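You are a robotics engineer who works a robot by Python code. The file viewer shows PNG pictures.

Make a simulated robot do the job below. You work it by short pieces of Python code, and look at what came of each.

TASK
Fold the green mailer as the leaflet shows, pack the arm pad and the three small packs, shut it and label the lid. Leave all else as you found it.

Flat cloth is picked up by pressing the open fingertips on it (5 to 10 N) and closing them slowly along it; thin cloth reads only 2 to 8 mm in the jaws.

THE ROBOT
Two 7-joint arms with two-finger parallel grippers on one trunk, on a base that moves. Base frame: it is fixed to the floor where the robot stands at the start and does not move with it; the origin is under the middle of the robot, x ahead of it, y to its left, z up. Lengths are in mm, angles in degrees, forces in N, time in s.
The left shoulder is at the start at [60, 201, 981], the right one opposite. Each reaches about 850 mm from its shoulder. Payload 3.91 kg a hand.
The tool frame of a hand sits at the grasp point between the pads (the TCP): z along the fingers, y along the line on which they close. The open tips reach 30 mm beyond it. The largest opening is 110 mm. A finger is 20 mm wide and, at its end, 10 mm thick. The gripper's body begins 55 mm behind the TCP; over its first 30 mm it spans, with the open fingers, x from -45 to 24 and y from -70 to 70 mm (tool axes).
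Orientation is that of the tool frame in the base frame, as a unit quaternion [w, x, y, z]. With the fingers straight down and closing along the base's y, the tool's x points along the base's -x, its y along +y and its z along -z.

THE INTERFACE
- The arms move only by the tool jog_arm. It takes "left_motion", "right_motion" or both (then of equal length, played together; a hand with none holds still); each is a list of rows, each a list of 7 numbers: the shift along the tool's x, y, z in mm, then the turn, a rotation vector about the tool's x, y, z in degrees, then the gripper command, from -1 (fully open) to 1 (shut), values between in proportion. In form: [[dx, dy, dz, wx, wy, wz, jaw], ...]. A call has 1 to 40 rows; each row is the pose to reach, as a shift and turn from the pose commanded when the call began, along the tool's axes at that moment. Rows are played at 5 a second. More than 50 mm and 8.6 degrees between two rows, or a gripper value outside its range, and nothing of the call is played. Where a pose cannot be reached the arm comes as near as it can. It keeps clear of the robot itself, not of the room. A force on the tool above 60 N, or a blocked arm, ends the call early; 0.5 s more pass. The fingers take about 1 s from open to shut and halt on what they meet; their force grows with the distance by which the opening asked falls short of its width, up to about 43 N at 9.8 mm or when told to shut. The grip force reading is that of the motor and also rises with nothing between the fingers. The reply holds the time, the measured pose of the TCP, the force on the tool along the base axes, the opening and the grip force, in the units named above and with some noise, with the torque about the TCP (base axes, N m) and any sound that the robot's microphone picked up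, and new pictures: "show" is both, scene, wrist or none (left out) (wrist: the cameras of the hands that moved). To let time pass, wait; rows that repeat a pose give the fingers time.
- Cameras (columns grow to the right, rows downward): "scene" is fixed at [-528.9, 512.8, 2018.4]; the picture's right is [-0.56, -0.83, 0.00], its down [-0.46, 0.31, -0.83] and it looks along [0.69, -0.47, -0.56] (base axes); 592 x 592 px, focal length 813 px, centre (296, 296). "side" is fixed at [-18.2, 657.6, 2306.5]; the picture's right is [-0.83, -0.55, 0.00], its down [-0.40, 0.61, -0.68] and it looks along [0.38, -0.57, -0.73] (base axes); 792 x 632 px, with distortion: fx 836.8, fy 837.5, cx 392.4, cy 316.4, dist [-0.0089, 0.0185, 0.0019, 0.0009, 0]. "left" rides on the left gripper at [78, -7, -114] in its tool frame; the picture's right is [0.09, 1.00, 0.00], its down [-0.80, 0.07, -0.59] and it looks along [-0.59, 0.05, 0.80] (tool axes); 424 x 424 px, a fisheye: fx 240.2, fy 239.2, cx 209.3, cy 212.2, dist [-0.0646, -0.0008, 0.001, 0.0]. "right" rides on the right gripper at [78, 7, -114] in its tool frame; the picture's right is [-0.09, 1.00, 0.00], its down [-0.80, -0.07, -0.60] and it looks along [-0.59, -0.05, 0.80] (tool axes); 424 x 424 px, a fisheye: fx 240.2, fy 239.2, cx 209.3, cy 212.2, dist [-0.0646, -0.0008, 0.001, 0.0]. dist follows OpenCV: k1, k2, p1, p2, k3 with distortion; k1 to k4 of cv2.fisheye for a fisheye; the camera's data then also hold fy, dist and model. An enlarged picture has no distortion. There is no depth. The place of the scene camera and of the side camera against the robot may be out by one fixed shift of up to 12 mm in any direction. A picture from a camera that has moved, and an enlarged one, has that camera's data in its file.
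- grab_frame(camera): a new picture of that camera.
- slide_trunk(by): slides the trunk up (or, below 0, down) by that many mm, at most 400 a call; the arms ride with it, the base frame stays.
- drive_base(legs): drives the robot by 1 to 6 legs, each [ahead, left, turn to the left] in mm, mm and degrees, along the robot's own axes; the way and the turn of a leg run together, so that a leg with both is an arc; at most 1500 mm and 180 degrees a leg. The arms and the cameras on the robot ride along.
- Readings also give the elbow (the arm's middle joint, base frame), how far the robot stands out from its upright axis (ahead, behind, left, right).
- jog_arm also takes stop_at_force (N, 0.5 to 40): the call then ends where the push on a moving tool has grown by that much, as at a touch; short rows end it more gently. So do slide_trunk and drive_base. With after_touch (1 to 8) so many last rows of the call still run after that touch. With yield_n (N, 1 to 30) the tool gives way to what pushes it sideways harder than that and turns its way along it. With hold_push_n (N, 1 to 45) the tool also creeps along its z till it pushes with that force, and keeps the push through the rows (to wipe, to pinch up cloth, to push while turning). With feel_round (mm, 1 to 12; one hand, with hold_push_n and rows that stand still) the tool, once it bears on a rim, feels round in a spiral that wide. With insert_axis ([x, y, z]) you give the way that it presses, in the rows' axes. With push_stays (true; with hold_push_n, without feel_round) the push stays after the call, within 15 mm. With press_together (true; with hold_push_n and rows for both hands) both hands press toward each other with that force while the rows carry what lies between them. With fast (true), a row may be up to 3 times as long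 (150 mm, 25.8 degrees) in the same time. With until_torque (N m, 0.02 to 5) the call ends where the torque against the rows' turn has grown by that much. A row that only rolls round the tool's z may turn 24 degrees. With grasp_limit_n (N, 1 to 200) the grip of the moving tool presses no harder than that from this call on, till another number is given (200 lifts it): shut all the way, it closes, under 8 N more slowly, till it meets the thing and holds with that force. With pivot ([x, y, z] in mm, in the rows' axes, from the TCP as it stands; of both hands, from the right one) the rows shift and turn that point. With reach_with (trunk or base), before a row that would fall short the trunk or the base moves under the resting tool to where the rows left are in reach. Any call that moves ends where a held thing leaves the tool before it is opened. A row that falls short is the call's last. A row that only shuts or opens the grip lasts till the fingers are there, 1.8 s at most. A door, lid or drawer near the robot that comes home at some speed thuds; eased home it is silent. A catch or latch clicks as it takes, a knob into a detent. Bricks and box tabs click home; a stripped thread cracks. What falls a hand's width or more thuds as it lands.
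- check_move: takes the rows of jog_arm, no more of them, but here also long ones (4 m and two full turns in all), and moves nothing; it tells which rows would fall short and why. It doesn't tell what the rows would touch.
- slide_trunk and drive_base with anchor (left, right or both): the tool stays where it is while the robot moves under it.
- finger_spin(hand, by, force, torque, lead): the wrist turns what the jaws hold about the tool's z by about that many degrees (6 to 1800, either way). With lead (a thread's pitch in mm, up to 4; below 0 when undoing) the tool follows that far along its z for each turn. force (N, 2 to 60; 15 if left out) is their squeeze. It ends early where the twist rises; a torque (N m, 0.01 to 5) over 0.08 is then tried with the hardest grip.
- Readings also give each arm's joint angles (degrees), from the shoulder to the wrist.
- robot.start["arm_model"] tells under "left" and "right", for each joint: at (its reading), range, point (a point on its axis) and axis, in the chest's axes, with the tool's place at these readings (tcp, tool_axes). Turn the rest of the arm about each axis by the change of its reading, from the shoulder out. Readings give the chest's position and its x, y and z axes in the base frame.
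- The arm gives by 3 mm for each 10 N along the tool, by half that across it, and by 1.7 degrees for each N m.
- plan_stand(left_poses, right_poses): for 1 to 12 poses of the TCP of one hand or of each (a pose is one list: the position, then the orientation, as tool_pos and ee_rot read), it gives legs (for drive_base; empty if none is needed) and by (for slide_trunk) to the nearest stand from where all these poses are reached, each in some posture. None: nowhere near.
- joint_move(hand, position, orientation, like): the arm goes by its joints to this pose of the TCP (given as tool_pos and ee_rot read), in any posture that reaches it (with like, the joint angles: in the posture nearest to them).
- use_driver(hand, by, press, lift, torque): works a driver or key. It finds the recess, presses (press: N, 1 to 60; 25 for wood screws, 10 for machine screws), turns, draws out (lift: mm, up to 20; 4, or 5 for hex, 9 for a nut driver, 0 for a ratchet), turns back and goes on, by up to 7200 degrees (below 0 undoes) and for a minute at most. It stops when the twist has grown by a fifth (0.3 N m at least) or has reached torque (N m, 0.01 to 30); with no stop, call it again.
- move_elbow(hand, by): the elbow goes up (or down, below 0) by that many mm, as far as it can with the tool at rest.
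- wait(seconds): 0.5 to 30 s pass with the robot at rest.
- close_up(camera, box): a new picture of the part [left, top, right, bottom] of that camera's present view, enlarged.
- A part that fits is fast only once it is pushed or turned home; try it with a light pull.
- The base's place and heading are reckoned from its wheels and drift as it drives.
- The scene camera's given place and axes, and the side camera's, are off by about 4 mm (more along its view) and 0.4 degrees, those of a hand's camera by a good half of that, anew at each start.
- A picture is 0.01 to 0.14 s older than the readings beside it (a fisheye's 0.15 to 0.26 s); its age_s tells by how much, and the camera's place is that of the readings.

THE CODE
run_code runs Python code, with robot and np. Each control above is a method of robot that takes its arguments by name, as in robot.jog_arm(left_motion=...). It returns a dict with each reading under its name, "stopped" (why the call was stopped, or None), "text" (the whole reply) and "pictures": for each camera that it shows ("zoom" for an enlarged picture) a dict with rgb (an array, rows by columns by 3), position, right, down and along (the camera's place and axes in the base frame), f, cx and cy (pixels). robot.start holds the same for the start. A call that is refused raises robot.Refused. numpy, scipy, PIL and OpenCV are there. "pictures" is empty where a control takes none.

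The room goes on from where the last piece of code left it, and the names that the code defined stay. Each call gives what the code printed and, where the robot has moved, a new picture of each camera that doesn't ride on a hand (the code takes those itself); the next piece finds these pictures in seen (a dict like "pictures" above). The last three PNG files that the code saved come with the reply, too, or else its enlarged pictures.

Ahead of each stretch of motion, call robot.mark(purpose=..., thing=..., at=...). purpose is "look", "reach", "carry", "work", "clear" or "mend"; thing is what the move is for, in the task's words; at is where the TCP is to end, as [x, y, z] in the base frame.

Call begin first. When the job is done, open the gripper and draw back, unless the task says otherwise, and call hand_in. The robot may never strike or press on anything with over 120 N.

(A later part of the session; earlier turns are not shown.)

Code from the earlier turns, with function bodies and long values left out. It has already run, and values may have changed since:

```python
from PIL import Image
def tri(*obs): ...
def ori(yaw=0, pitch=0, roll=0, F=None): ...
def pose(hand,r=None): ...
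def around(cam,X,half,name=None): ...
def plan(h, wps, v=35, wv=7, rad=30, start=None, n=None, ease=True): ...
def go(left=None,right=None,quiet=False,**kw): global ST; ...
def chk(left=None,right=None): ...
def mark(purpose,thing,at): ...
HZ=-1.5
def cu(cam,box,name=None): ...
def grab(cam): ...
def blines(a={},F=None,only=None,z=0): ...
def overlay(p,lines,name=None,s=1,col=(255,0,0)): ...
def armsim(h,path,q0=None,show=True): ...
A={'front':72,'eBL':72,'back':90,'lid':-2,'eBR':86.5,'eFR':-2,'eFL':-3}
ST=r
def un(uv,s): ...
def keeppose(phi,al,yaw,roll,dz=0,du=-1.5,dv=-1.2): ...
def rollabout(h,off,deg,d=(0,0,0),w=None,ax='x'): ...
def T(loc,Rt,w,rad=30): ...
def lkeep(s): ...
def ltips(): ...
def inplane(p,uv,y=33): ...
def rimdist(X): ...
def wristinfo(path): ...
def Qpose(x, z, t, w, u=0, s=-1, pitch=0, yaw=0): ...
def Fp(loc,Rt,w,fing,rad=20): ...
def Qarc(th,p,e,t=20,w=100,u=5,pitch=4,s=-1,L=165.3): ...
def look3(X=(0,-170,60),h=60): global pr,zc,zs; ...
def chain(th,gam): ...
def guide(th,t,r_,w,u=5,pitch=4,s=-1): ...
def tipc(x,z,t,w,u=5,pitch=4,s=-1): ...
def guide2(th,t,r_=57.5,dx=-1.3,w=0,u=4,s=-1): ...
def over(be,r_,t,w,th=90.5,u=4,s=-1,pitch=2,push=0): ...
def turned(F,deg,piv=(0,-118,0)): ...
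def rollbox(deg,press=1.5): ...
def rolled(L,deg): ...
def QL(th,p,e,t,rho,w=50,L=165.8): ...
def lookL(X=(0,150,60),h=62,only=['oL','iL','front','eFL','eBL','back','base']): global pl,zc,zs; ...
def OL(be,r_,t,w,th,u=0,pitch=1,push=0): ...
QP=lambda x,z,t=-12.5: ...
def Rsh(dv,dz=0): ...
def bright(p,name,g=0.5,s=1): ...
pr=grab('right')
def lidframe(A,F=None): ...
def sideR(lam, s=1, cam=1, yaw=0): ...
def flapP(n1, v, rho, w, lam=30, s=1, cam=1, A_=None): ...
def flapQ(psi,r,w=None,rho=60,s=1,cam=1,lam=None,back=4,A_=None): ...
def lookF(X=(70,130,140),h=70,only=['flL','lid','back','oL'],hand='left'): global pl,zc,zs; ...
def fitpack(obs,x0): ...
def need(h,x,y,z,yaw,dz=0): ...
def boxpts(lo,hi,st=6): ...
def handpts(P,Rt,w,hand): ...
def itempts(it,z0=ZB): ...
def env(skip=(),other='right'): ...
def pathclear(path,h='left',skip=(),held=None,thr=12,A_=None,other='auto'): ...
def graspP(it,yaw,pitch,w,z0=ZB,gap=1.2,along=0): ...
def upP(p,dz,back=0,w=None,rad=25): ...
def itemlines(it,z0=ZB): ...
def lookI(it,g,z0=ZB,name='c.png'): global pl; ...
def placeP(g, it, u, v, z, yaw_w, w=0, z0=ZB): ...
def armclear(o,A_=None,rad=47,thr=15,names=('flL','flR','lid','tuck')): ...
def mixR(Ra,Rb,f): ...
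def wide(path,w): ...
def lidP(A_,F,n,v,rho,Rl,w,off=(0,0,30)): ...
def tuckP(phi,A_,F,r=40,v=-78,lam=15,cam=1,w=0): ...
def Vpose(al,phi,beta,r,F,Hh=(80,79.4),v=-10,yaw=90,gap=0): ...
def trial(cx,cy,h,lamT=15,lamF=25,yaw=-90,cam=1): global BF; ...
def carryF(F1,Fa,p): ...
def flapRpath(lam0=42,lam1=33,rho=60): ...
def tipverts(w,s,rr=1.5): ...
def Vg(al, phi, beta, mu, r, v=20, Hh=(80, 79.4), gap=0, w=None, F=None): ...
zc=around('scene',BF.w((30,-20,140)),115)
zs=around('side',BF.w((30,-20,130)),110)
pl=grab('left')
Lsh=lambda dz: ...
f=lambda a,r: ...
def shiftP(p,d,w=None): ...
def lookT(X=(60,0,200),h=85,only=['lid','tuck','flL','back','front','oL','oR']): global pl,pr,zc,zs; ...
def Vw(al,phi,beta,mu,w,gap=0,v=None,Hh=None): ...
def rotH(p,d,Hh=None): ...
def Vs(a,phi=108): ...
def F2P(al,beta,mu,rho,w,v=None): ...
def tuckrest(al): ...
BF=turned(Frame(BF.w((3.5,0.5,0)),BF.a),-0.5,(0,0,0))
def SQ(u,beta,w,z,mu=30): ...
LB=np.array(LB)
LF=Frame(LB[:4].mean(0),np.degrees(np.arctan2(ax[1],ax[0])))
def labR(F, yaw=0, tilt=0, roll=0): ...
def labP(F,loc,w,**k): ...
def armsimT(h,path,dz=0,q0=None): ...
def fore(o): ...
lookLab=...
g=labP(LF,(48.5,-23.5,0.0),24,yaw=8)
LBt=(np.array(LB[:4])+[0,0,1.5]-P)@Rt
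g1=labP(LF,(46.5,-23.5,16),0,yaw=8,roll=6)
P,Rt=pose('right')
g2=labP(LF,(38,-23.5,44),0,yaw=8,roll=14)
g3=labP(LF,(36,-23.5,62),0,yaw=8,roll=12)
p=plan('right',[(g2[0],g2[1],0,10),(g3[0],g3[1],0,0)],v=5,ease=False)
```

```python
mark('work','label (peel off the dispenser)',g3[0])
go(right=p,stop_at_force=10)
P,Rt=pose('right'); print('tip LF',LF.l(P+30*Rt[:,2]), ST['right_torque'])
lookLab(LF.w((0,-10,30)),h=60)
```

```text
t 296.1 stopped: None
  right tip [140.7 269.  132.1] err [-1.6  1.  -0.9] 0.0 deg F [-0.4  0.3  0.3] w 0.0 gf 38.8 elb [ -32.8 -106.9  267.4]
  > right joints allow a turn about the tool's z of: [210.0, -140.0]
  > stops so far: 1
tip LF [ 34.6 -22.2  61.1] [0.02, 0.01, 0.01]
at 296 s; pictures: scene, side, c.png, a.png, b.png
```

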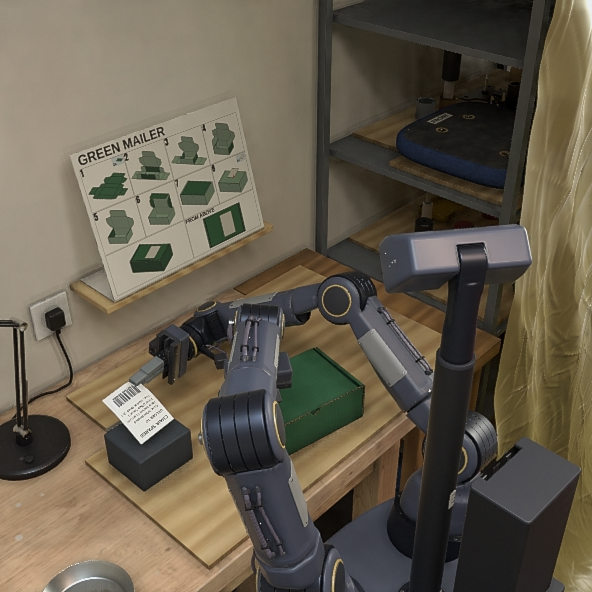

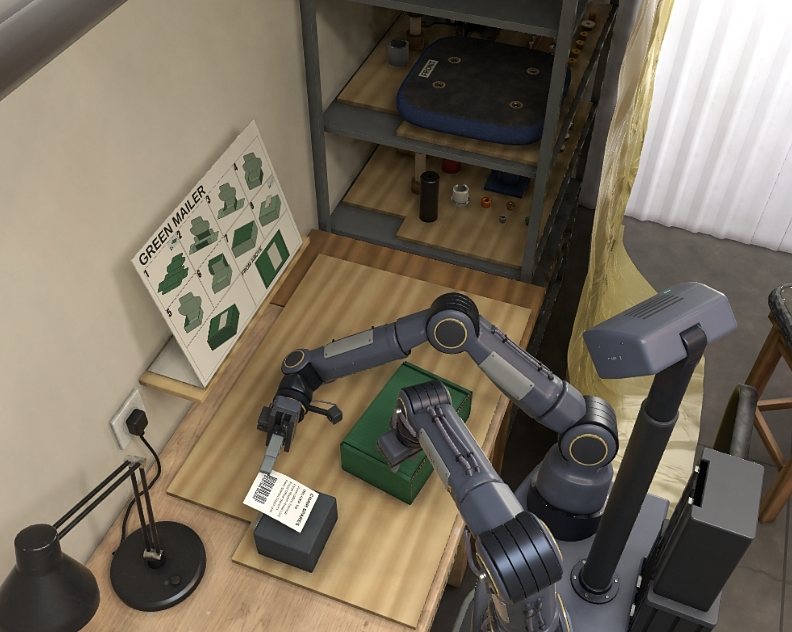

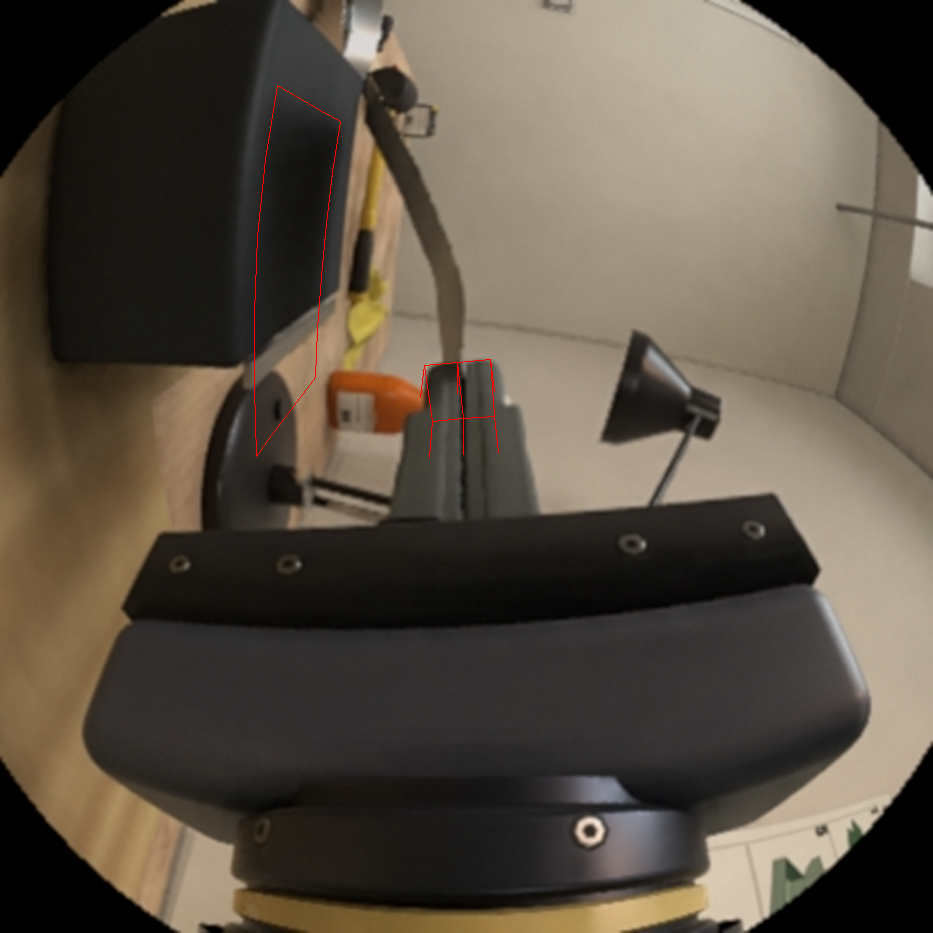

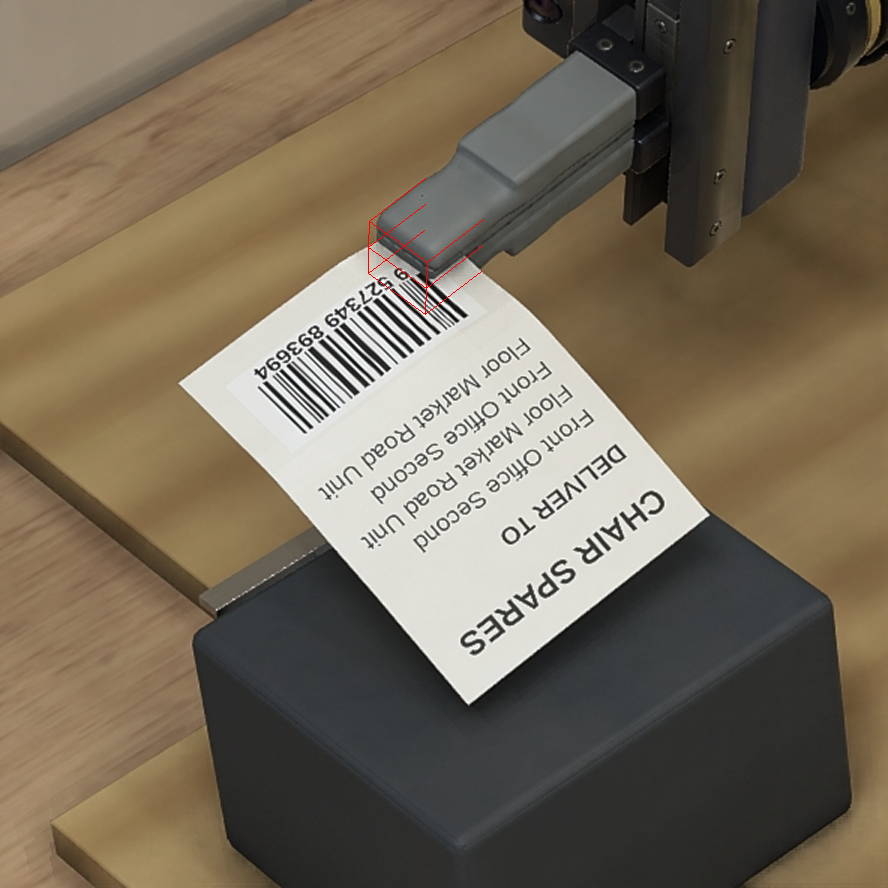

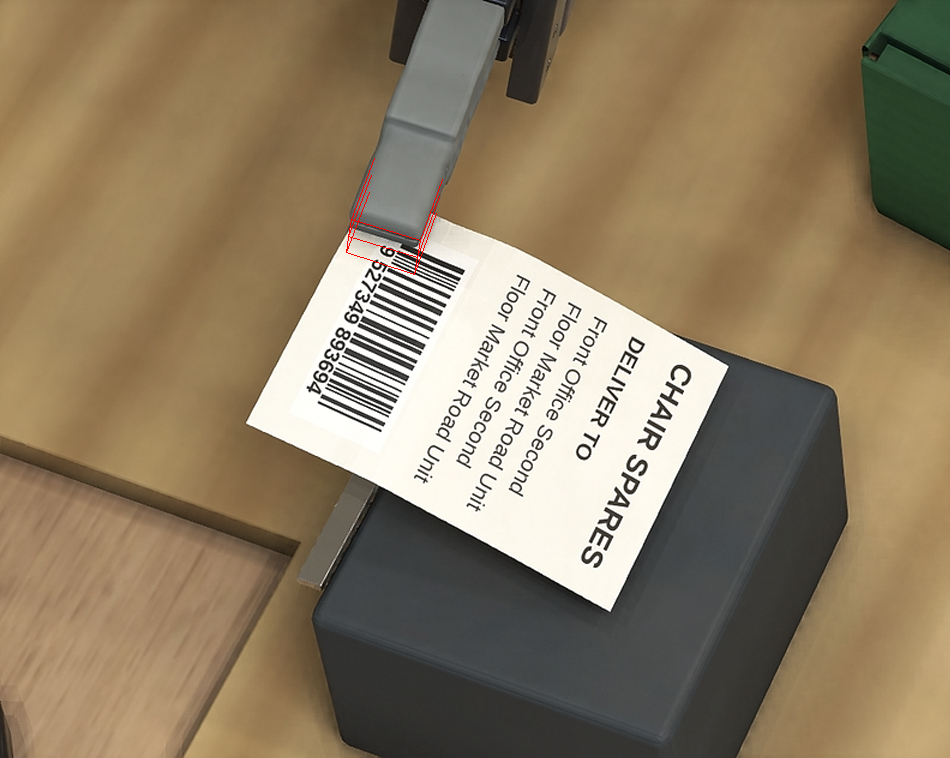

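```python
P,Rt=pose('right')
obs={'farL':((179,383),(247,423)),'nearL':((469,704),(611,611)),'nearR':((709,515),(728,366))}
LH={}
for k,(a,b) in obs.items():
    X,e=tri((zc,un(a,1.5)),(zs,un(b,1.2))); LH[k]=(X-P)@Rt; print(k,'LF',LF.l(X),'tool',LH[k],e)
print(np.linalg.norm(LH['nearL']-LH['nearR']),np.linalg.norm(LH['nearL']-LH['farL']))
z=cu('right',[130,20,270,200]); bright(z,'c.png',0.7,1)
```

```text
farL LF [47.4 36.7 52.5] tool [-18.8 -11.   86.8] [0.1 0.1]
nearL LF [-56.7  32.8   9.7] tool [ 91.4 -31.3  98.3] [0.2 0.2]
nearR LF [-59.5 -41.5  23.6] tool [101.5 -17.1  24.7] [0.1 0.1]
75.67656971147795 112.59493291049564
at 296 s; pictures: c.png
```

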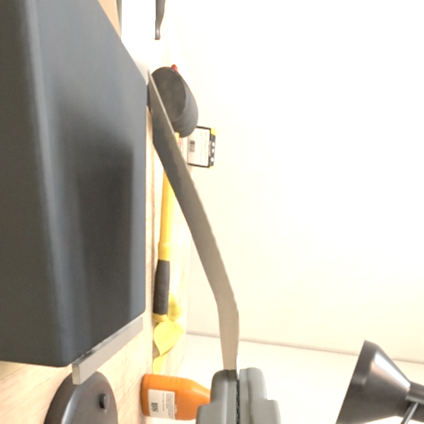

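```python
z1=cu('scene',[170,155,270,255]); Image.fromarray(z1['rgb']).resize((900,900),Image.BICUBIC).save('a.png')
z2=cu('scene',[110,215,190,295]); Image.fromarray(z2['rgb']).resize((800,800),Image.BICUBIC).save('b.png')
z3=cu('side',[225,180,335,290]); Image.fromarray(z3['rgb']).resize((900,900),Image.BICUBIC).save('c.png')
```

```text
at 296 s; pictures: a.png, b.png, c.png
```

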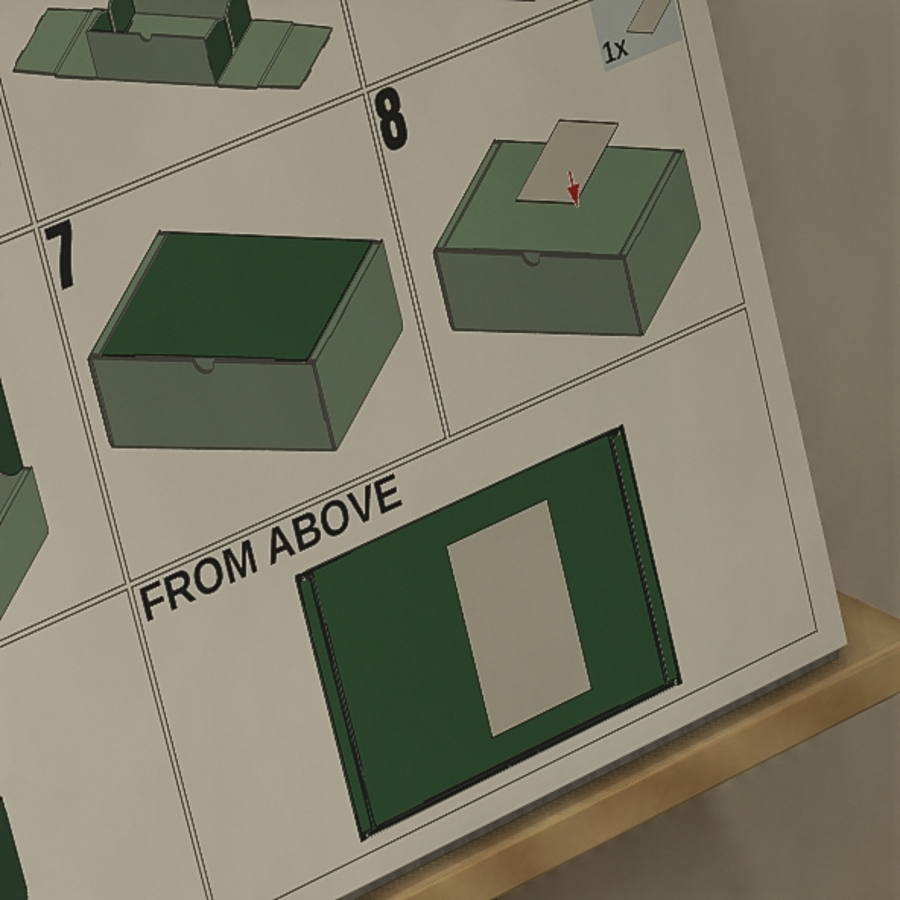

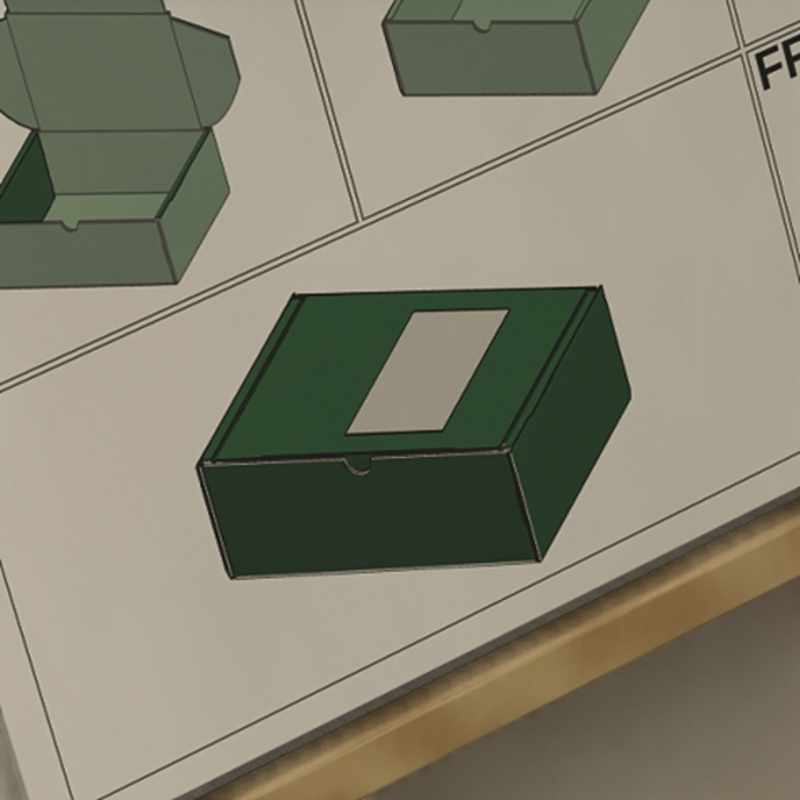

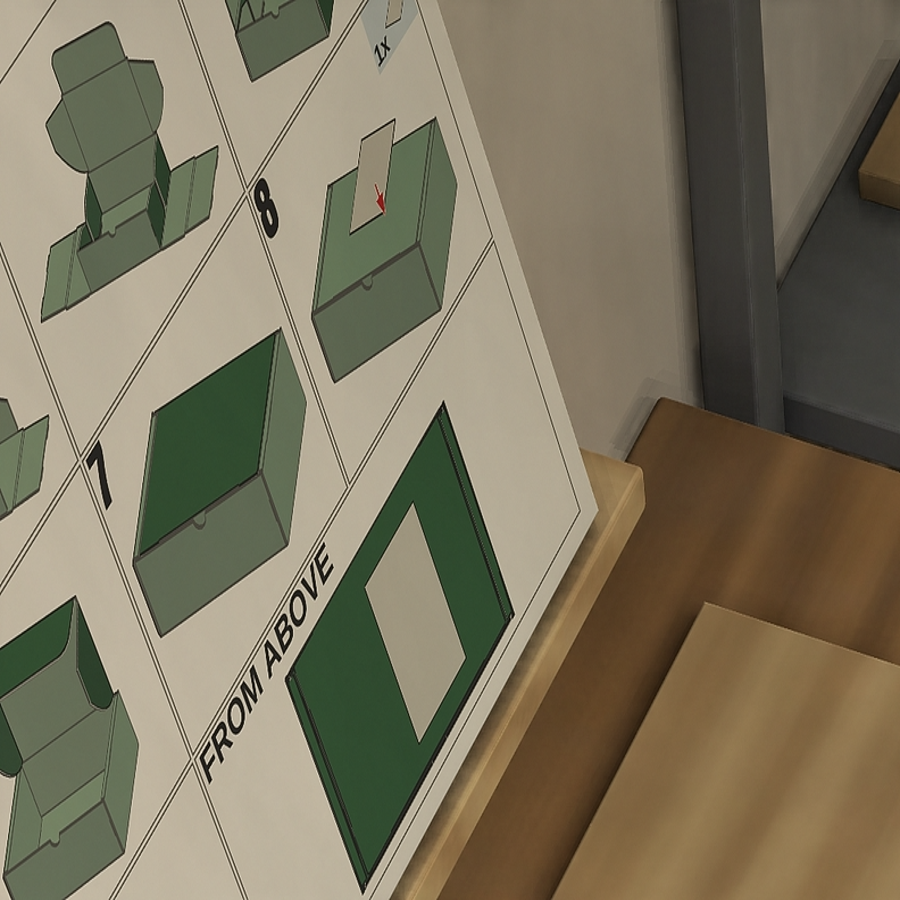

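```python
lidz=lambda u: 79.25+u*2.5/156
farR=LBt[0].copy(); farR[1]=0
HANG=np.array([farR,LH['farL'],LH['nearL'],LH['nearR']])
held=np.concatenate([np.linspace(np.linspace(HANG[0],HANG[3],8),np.linspace(HANG[1],HANG[2],8),6).reshape(-1,3)])
def hangpose(zc_,tilt,roll,yaw=8.3):
    Rt=labR(BF,yaw=yaw,tilt=tilt,roll=roll); return (BF.w((-57,18.3,zc_))-Rt@LH['nearL'],Rt,0)
hov=hangpose(lidz(-57)+12,5,0)
for k,x in zip(('farR','farL','nearL','nearR'),HANG): print(k,BF.l(hov[0]+hov[1]@x))
print('tip',BF.l(hov[0]+30*hov[1][:,2]))
fin=labP(BF,(45,-41,98),0,yaw=8.3,tilt=7,roll=6)
w1=labP(BF,(125,170,148),0,yaw=14,tilt=2,roll=3)
w2=labP(BF,(108,-48,146),0,yaw=9,tilt=5,roll=0)
pR=plan('right',[(w1[0],w1[1],0,60),(w2[0],w2[1],0,45),(hov[0],hov[1],0,0)],v=30)
print(len(pR)); pathclear(pR+[fin],'right',held=held,thr=22)
o=armsim('right',pR+[fin]); print(fore(o))
r=chk(right=pR+[fin])
```

```text
farR [ 53.3 -48.8 128.9]
farL [ 53.4  24.6 111.5]
nearL [-57.   18.3  90.3]
nearR [-56.6 -54.5 110.9]
tip [ 42.8 -33.2 127.5]
15
  0 [139.9 254.5 135.1] ['item-disp 16']
  11 [100.8 -34.9 143.7] ['back:body 17', 'eBR:body 18', 'oR:body 16']
  12 [ 81.7 -41.6 138.5] ['back:body 15', 'eBR:body 16', 'oR:body 12', 'iR:body 19']
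  13 [ 55.9 -36.1 131.2] ['back:body 5', 'lid:body 13', 'eBR:body 5', 'flR:body 13', 'oR:body 2', 'iR:body 9', 'item-lid 16']
  14 [ 42.8 -33.2 127.5] ['back:body 0', 'lid:body 7', 'eBR:body 0', 'flR:body 8', 'oR:body -3', 'iR:body 4', 'item-lid 13', 'item-tuck 19']
  15 [ 45. -41.  98.] ['back:body 7,blk- 14,conn 17', 'lid:fin- 5,tip- 7,blk- 11', 'eBR:body 7,blk- 13,fin- 16', 'flR:blk- 11,fin- 11,body 15', 'oR:body 4,blk- 10,fin- 13', 'iR:blk- 9,body 11,fin- 11', 'item-back 21', 'item-lid 1', 'item-tuck 19']
max err 0.0 tarp axis dist min 133 end q [ 16.2  28.   -9.3 101.3  57.3  91.5 -52.4] elbow [-142.7 -261.4  352.8]
[69, 71, 72, 72, 72, 71, 71, 77, 88, 103, 120, 129, 127, 115, 110, 110]
16 rows: every row is in reach
at 296 s; pictures: scene, side
```

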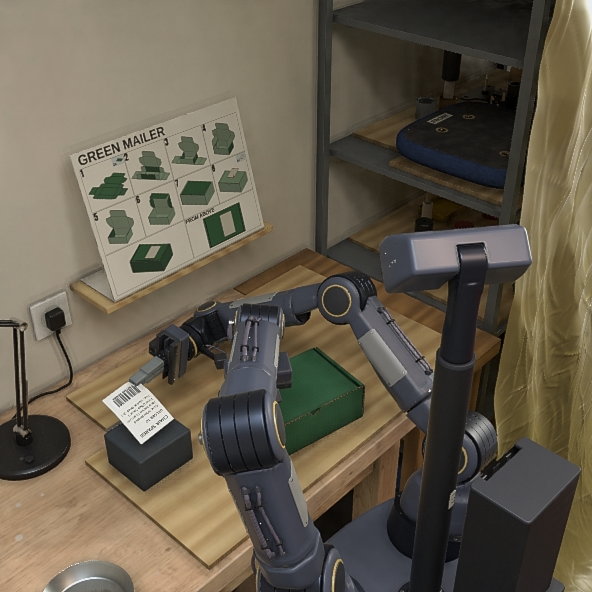

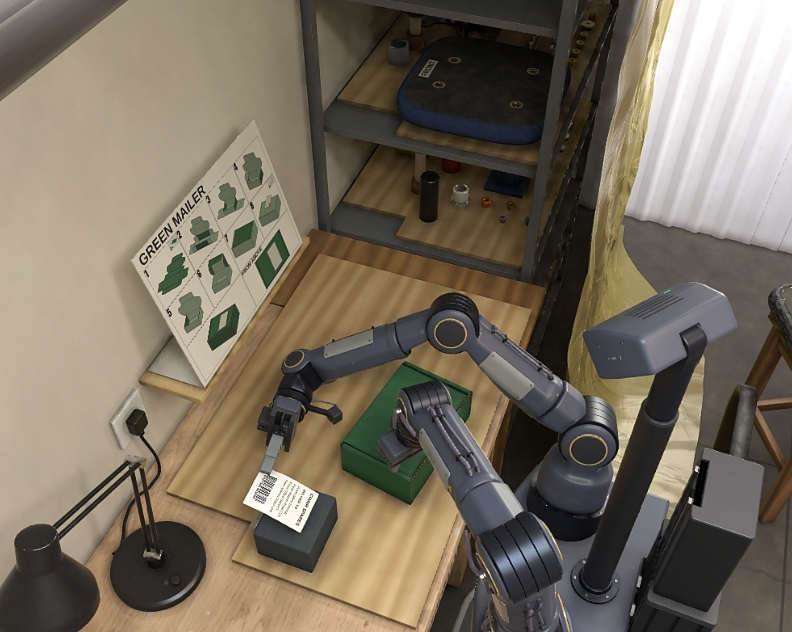

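```python
def bodygap(p):
    xs,ys,zs_=np.meshgrid(np.linspace(-24,24,13),np.linspace(-64,-10,28),np.linspace(-100,-55,16)); Bp=np.stack([xs,ys,zs_],-1).reshape(-1,3)@p[1].T+p[0]
    L_=(Bp-BF.o)@BF.R; d=np.maximum(np.abs(L_-[0,0,41.25])-[79.5,122,41.25],-50); 
    return (np.linalg.norm(np.maximum(d,0),axis=1)+np.minimum(d.max(1),0)).min()
for t in (0,4,8,12):
    print('tilt',t,[ '%d:%.0f'%(r_,bodygap(hangpose(lidz(-57),t,r_))) for r_ in (-8,0,10,15,20,25,30,35)], [BF.l(hangpose(lidz(-57),t,r_)[0]+30*hangpose(0,t,r_)[1][:,2]) for r_ in (20,30)])
for t in (4,7,10):
    print(t,[round(bodygap(labP(BF,(43,-41,z_),0,yaw=8.3,tilt=t,roll=r_)),1) for z_,r_ in ((98,6),(102,12),(108,18))])
```

```text
tilt 0 ['-8:-5', '0:-4', '10:-4', '15:-3', '20:-0', '25:4', '30:12', '35:20'] [array([ 26.5, -36.1, 142. ]), array([ 14.2, -36.1, 155.6])]
tilt 4 ['-8:-5', '0:-4', '10:-2', '15:2', '20:7', '25:14', '30:22', '35:29'] [array([ 24.6, -33.8, 146.3]), array([ 11.6, -33.8, 159.5])]
tilt 8 ['-8:-5', '0:-3', '10:4', '15:10', '20:17', '25:24', '30:31', '35:38'] [array([ 22.7, -31.2, 150.4]), array([  9. , -31.2, 163.2])]
tilt 12 ['-8:-4', '0:-2', '10:12', '15:20', '20:27', '25:34', '30:41', '35:47'] [array([ 20.8, -28.2, 154.3]), array([  6.4, -28.2, 166.7])]
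4 [np.float64(1.8), np.float64(2.4), np.float64(3.9)]
7 [np.float64(3.2), np.float64(4.3), np.float64(6.1)]
10 [np.float64(4.7), np.float64(6.3), np.float64(8.5)]
at 296 s; pictures: none, as the robot has not moved
```

```python
NL=np.array([-57,17.3,lidz(-57)])
tc=hangpose(NL[2],6,22); tc=shiftP(tc,(0,-1,0)); hov=shiftP(tc,(0,0,14))
w1=labP(BF,(122,185,166),0,yaw=14,tilt=2,roll=13)
w2=labP(BF,(88,15,178),0,yaw=9,tilt=5,roll=19)
pR=plan('right',[(w1[0],w1[1],0,50),(w2[0],w2[1],0,45),(hov[0],hov[1],0,0)],v=28)
print(len(pR)); pathclear(pR,'right',held=held,thr=25)
t0=BF.l(tc[0]+30*tc[1][:,2]); print(t0)
def layarc(n=6,hend=23):
    out=[]; h0=t0[2]-NL[2]; d0=(t0-NL)[:2]; Lc=np.linalg.norm(t0-NL); a0=np.arctan2(d0[1],d0[0]); a1=np.arctan2(-60,101.5)
    for s in np.linspace(0,1,n+1):
        h=h0+(hend-h0)*s; d=np.sqrt((Lc-0.3*s)**2-h*h); a=a0+(a1-a0)*s
        out.append(labP(BF,NL+[d*np.cos(a),d*np.sin(a),h],0,yaw=8.3,tilt=6+3*min(1,2*s),roll=22-10*s))
    return out
arc=layarc()
for a_ in arc: print(BF.l(a_[0]+30*a_[1][:,2]),round(bodygap(a_),1))
pathclear(arc[-2:],'right',thr=9)
o=armsim('right',pR+arc); r=chk(right=pR+arc)
```

```text
14
  0 [139.4 255.9 137.8] ['item-disp 16']
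  1 [133.4 231.8 147.4] ['item-disp 24']
  11 [ 53.4 -10.1 171.4] ['item-lid 23']
  12 [ 31.9 -25.7 167.2] ['item-lid 17']
  13 [ 21.1 -33.5 165.2] ['item-front 23', 'item-lid 15', 'item-tuck 20']
[ 21.1 -33.5 151.2]
[ 21.1 -33.5 151.2] 14.9
[ 26.5 -36.1 142.9] 11.2
[ 31.  -38.1 134.6] 10.6
[ 34.8 -39.6 126.3] 9.5
[ 38.  -40.7 117.9] 8.3
[ 40.6 -41.3 109.6] 7.3
[ 42.6 -41.6 101.3] 6.0
  0 [ 40.6 -41.3 109.6] ['oR:body 8']
  1 [ 42.6 -41.6 101.3] ['oR:body 7']
max err 0.0 tarp axis dist min 127 end q [ 14.4  25.4 -10.8 102.6  56.6  89.5 -57.2] elbow [-155.3 -257.8  362. ]
21 rows: every row is in reach
at 296 s; pictures: scene, side
```

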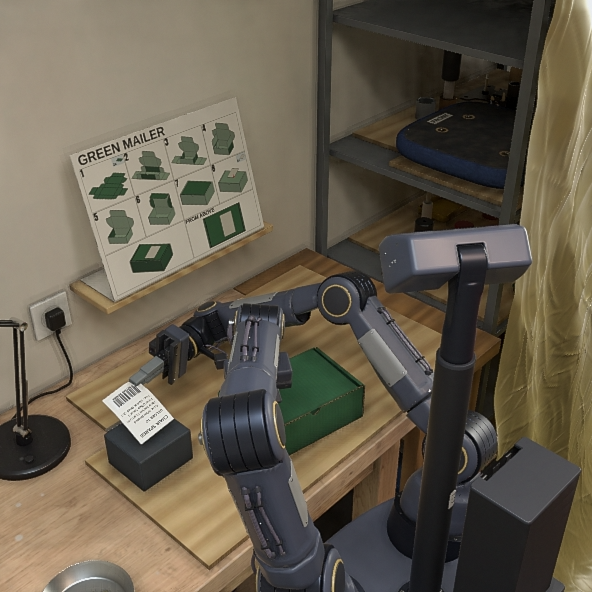

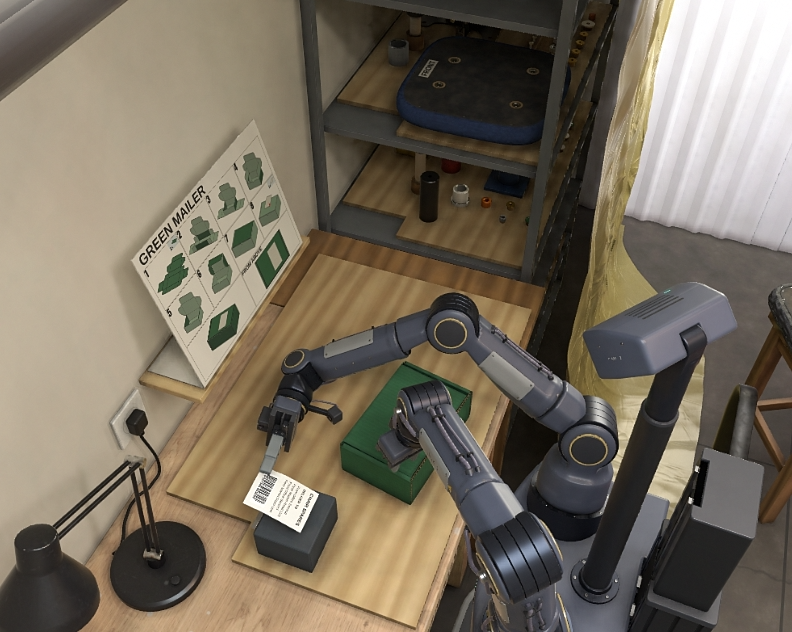

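```python
hov=shiftP(tc,(0,0,17))
w1=labP(BF,(126,205,172),0,yaw=15,tilt=2,roll=13)
w2=labP(BF,(88,15,182),0,yaw=9,tilt=5,roll=19)
pR=plan('right',[(w1[0],w1[1],0,50),(w2[0],w2[1],0,45),(hov[0],hov[1],0,0)],v=28)
r=chk(right=pR)
if 'every row' in r['text']:
    mark('carry','label',hov[0]); go(right=pR)
TG=[BF.w((u,v,lidz(u))) for u,v in ((57,-57.6),(57,18.3),(-57,18.3),(-57,-57.6))]
def quad(Q,n=6): return list(np.concatenate([np.linspace(Q[i],Q[(i+1)%4],n) for i in range(4)]))
def lookL(X=(0,-20,100),h=70,hang=True):
    global pl,pr,zs,zc
    P,Rt=pose('right'); Ls=[quad(TG)]+([quad(HANG@Rt.T+P)] if hang else [])+blines(A,z=HZ,only=['lid'])
    pl=grab('left'); pr=grab('right'); a=overlay(pl,Ls,None,2); b=overlay(pr,Ls,None,2); Image.fromarray(np.hstack([np.array(a),np.array(b)])).save('c.png')
    zc=around('scene',BF.w(X),h); overlay(zc,Ls,'a.png',1.5); zs=around('side',BF.w(X),h); overlay(zs,Ls,'b.png',1.2)
lookL()
```

```text
14 rows: every row is in reach
t 299.9 stopped: None
  right tip [ 20.9 -32.6 168.8] err [-0.1  0.9  0.6] 0.5 deg F [0.4 0.2 0.4] w 0.0 gf 38.5 elb [-211.9 -253.8  384.3]
  > right joints allow a turn about the tool's z of: [230.0, -110.0]
  > stops so far: 1
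at 300 s; pictures: scene, side, c.png, a.png, b.png
```

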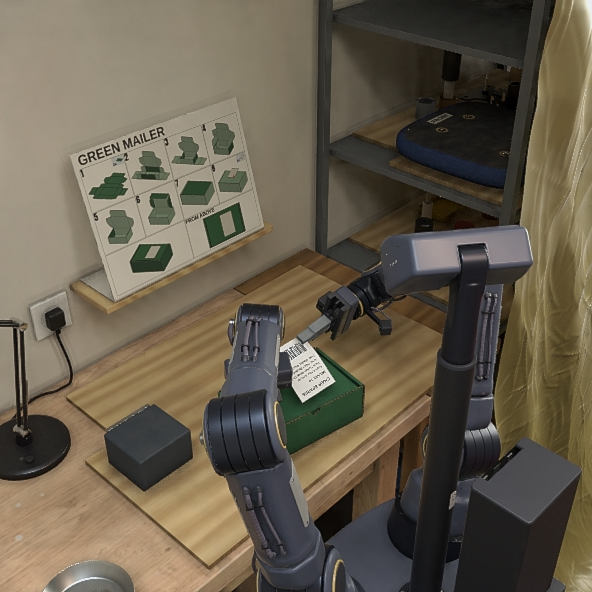

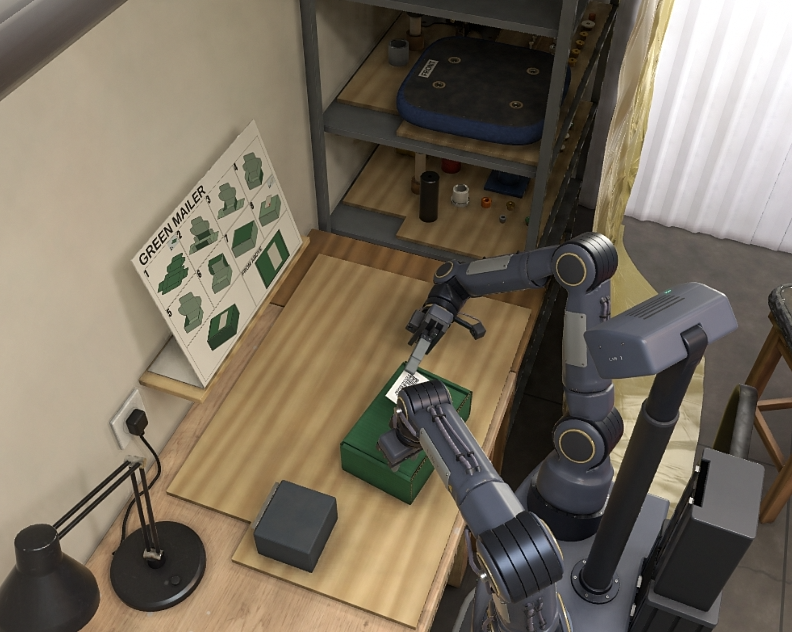

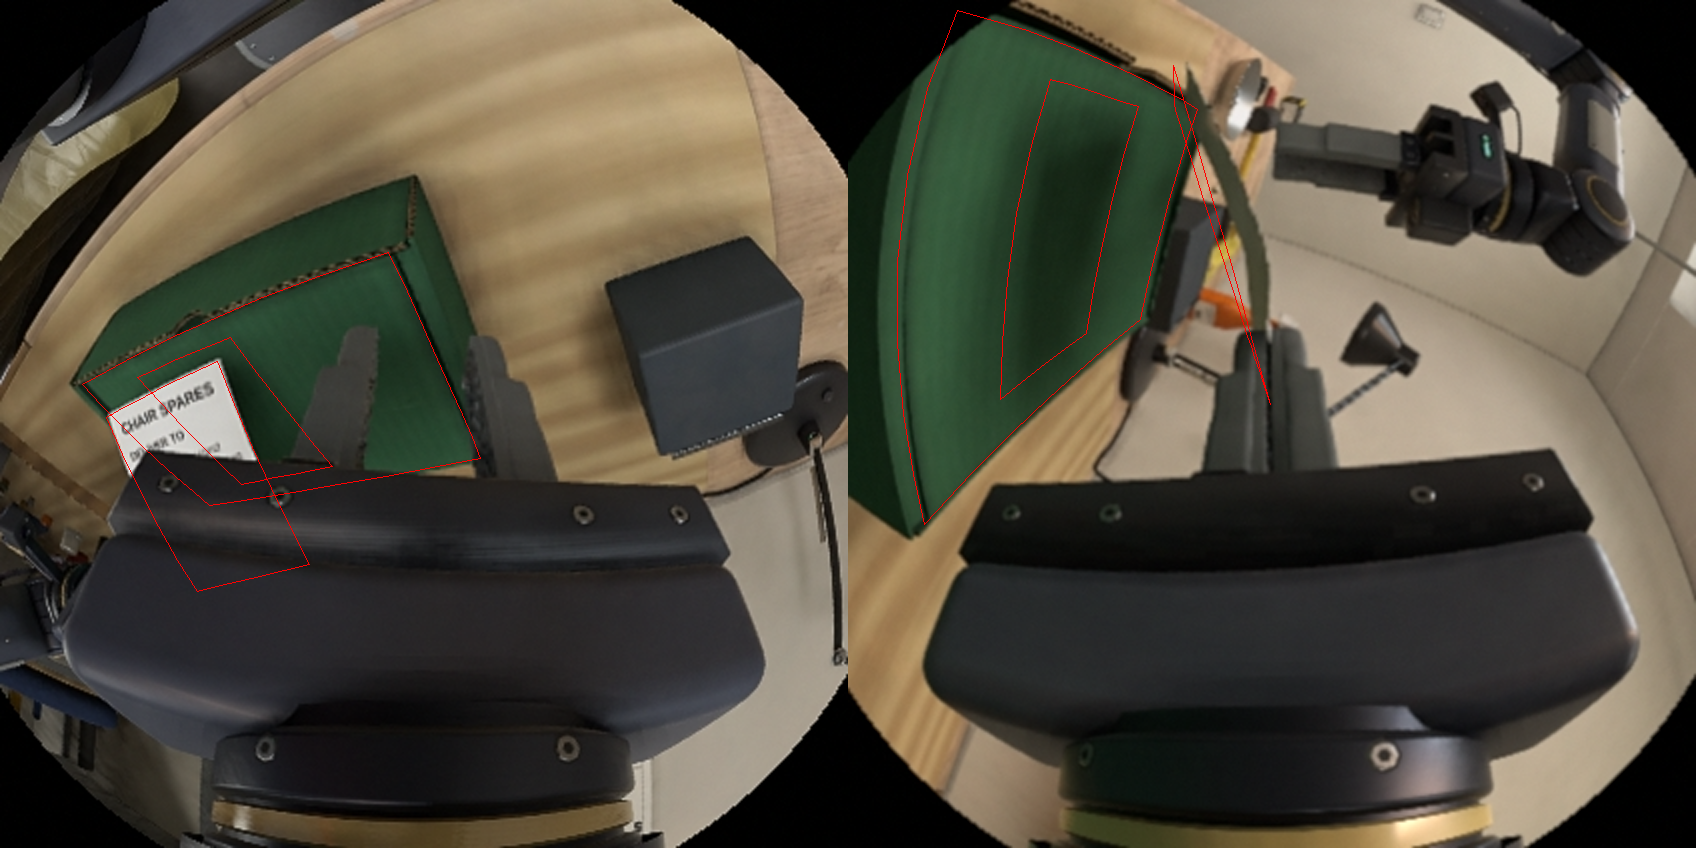

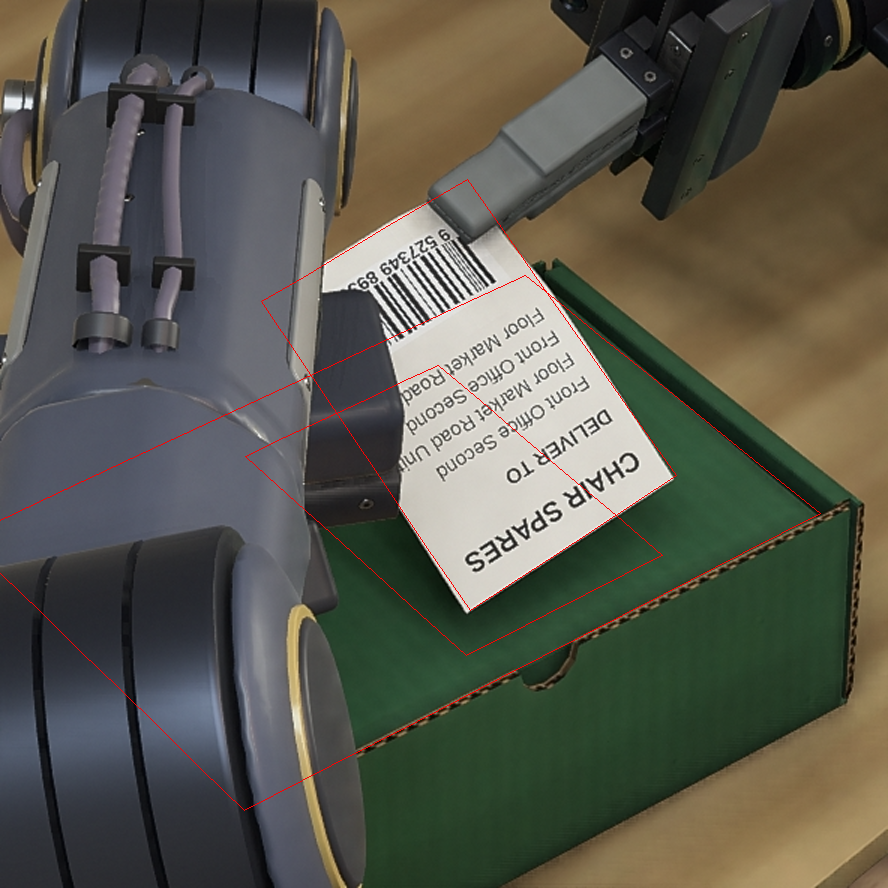

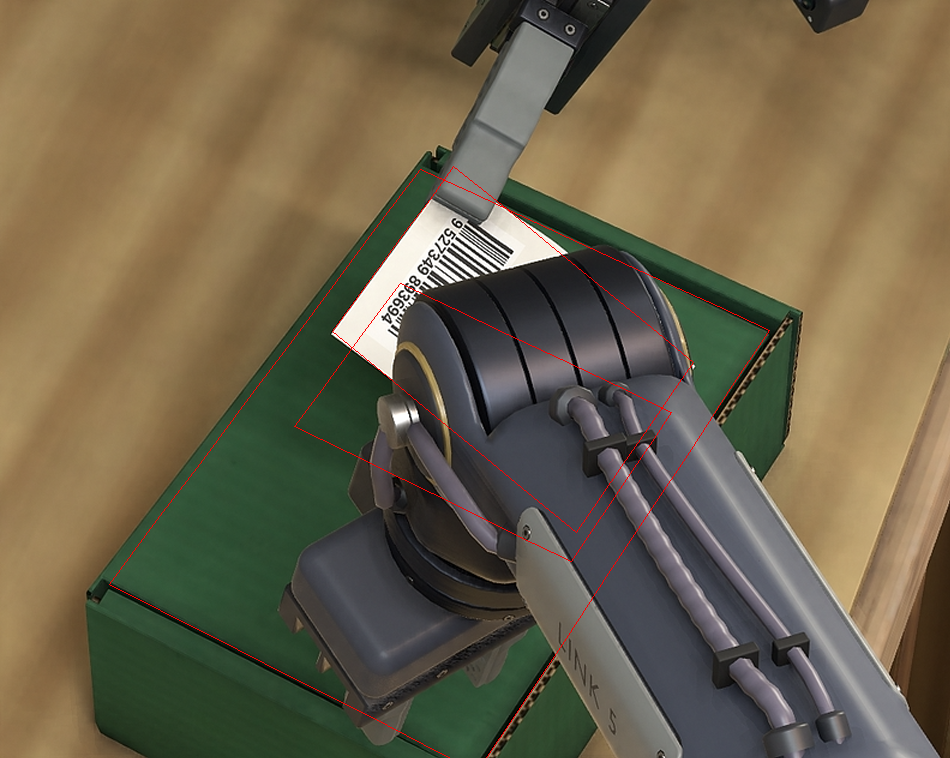

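```python
RW=ori(0,1,0)
arc=layarc(8)
pR=[shiftP(tc,(0,0,11)),shiftP(tc,(0,0,4))]+arc
lh=T((-50,-16,118),RW,0,0)
pL=plan('left',[T((-56,40,135),ori(-10,6,0),8,40),lh],n=len(pR))
r=chk(left=pL+[T((-45,-19.6,79),RW,0)[:3]],right=pR)
pathclear(pL,'left',thr=25)
for loc in [(47,-19.6+28.5,80),(47,-19.6-28.5,80),(-47,-48,80),(-47,9,80)]:
    print(loc,armsim('left',[T(loc,RW,0)[:3]],show=False)[0][:2])
```

```text
12 rows: every row is in reach
(47, 8.899999999999999, 80) (array([-52.3,  45.7, -14.8,  69.7,  -5.3,  78.1,  34.4]), np.float64(0.007387083236716646))
(47, -48.1, 80) (array([-54.9,  52.6, -13.1,  60.1,  -4.2,  81.7,  38.8]), np.float64(0.010432578290049326))
(-47, -48, 80) (array([-64.5,  41.6, -13.7,  80.1,  -3.8,  74.6,  46.4]), np.float64(0.005181756212600144))
(-47, 9, 80) (array([-61.8,  34.5, -15.3,  88.8,  -5.7,  72.1,  42.4]), np.float64(0.0035236739174906713))
at 300 s; pictures: scene, side
```

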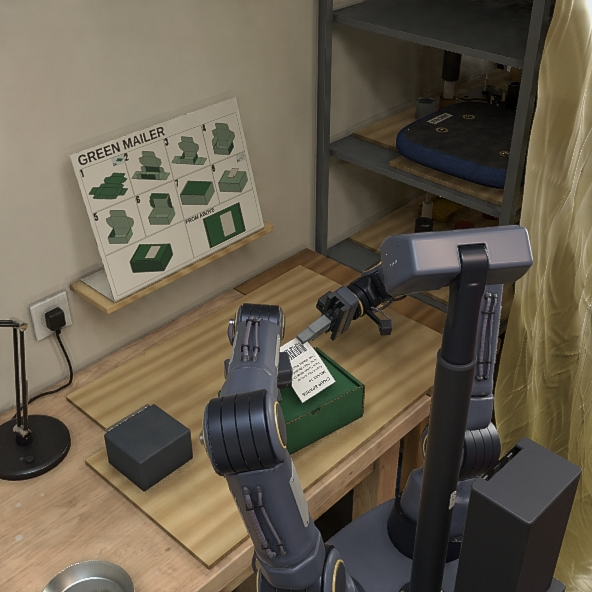

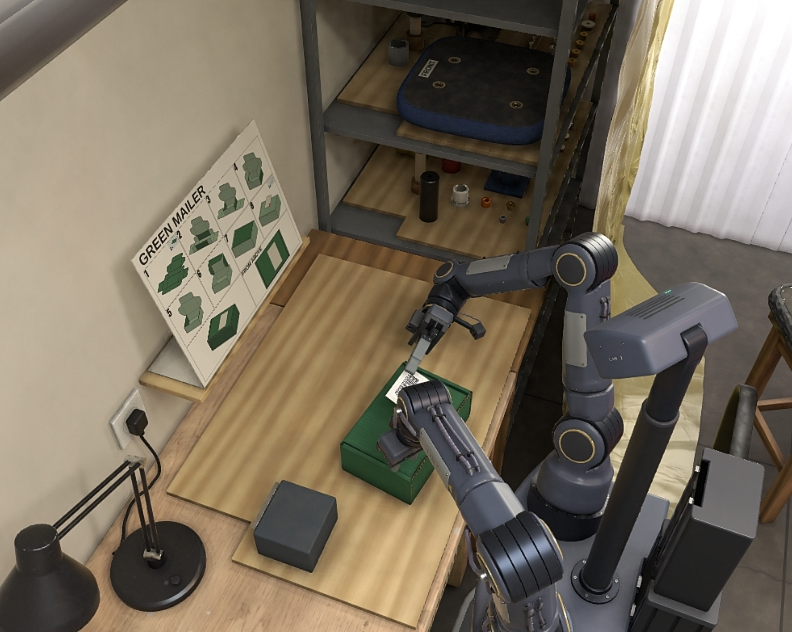

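```python
mark('carry','label',pR[-1][0]); go(left=pL,right=pR)
lookL(hang=False)
```

```text
t 302.6 stopped: None
  left tip [-48.8 -18.2 119.4] err [ 1.3 -2.2  1.4] 0.3 deg F [0.  0.8 0.5] w 0.0 gf 32.6 elb [-274.2  204.1  406.2]
  right tip [ 40.3 -41.2 100.9] err [-2.1  0.4 -0.3] 0.4 deg F [-0.8  0.6  1. ] w 0.0 gf 38.3 elb [-160.1 -256.   362.8]
  > left joints allow a turn about the tool's z of: [250.0, -150.0]
  > right joints allow a turn about the tool's z of: [230.0, -120.0]
  > stops so far: 1
at 303 s; pictures: scene, side, c.png, a.png, b.png
```

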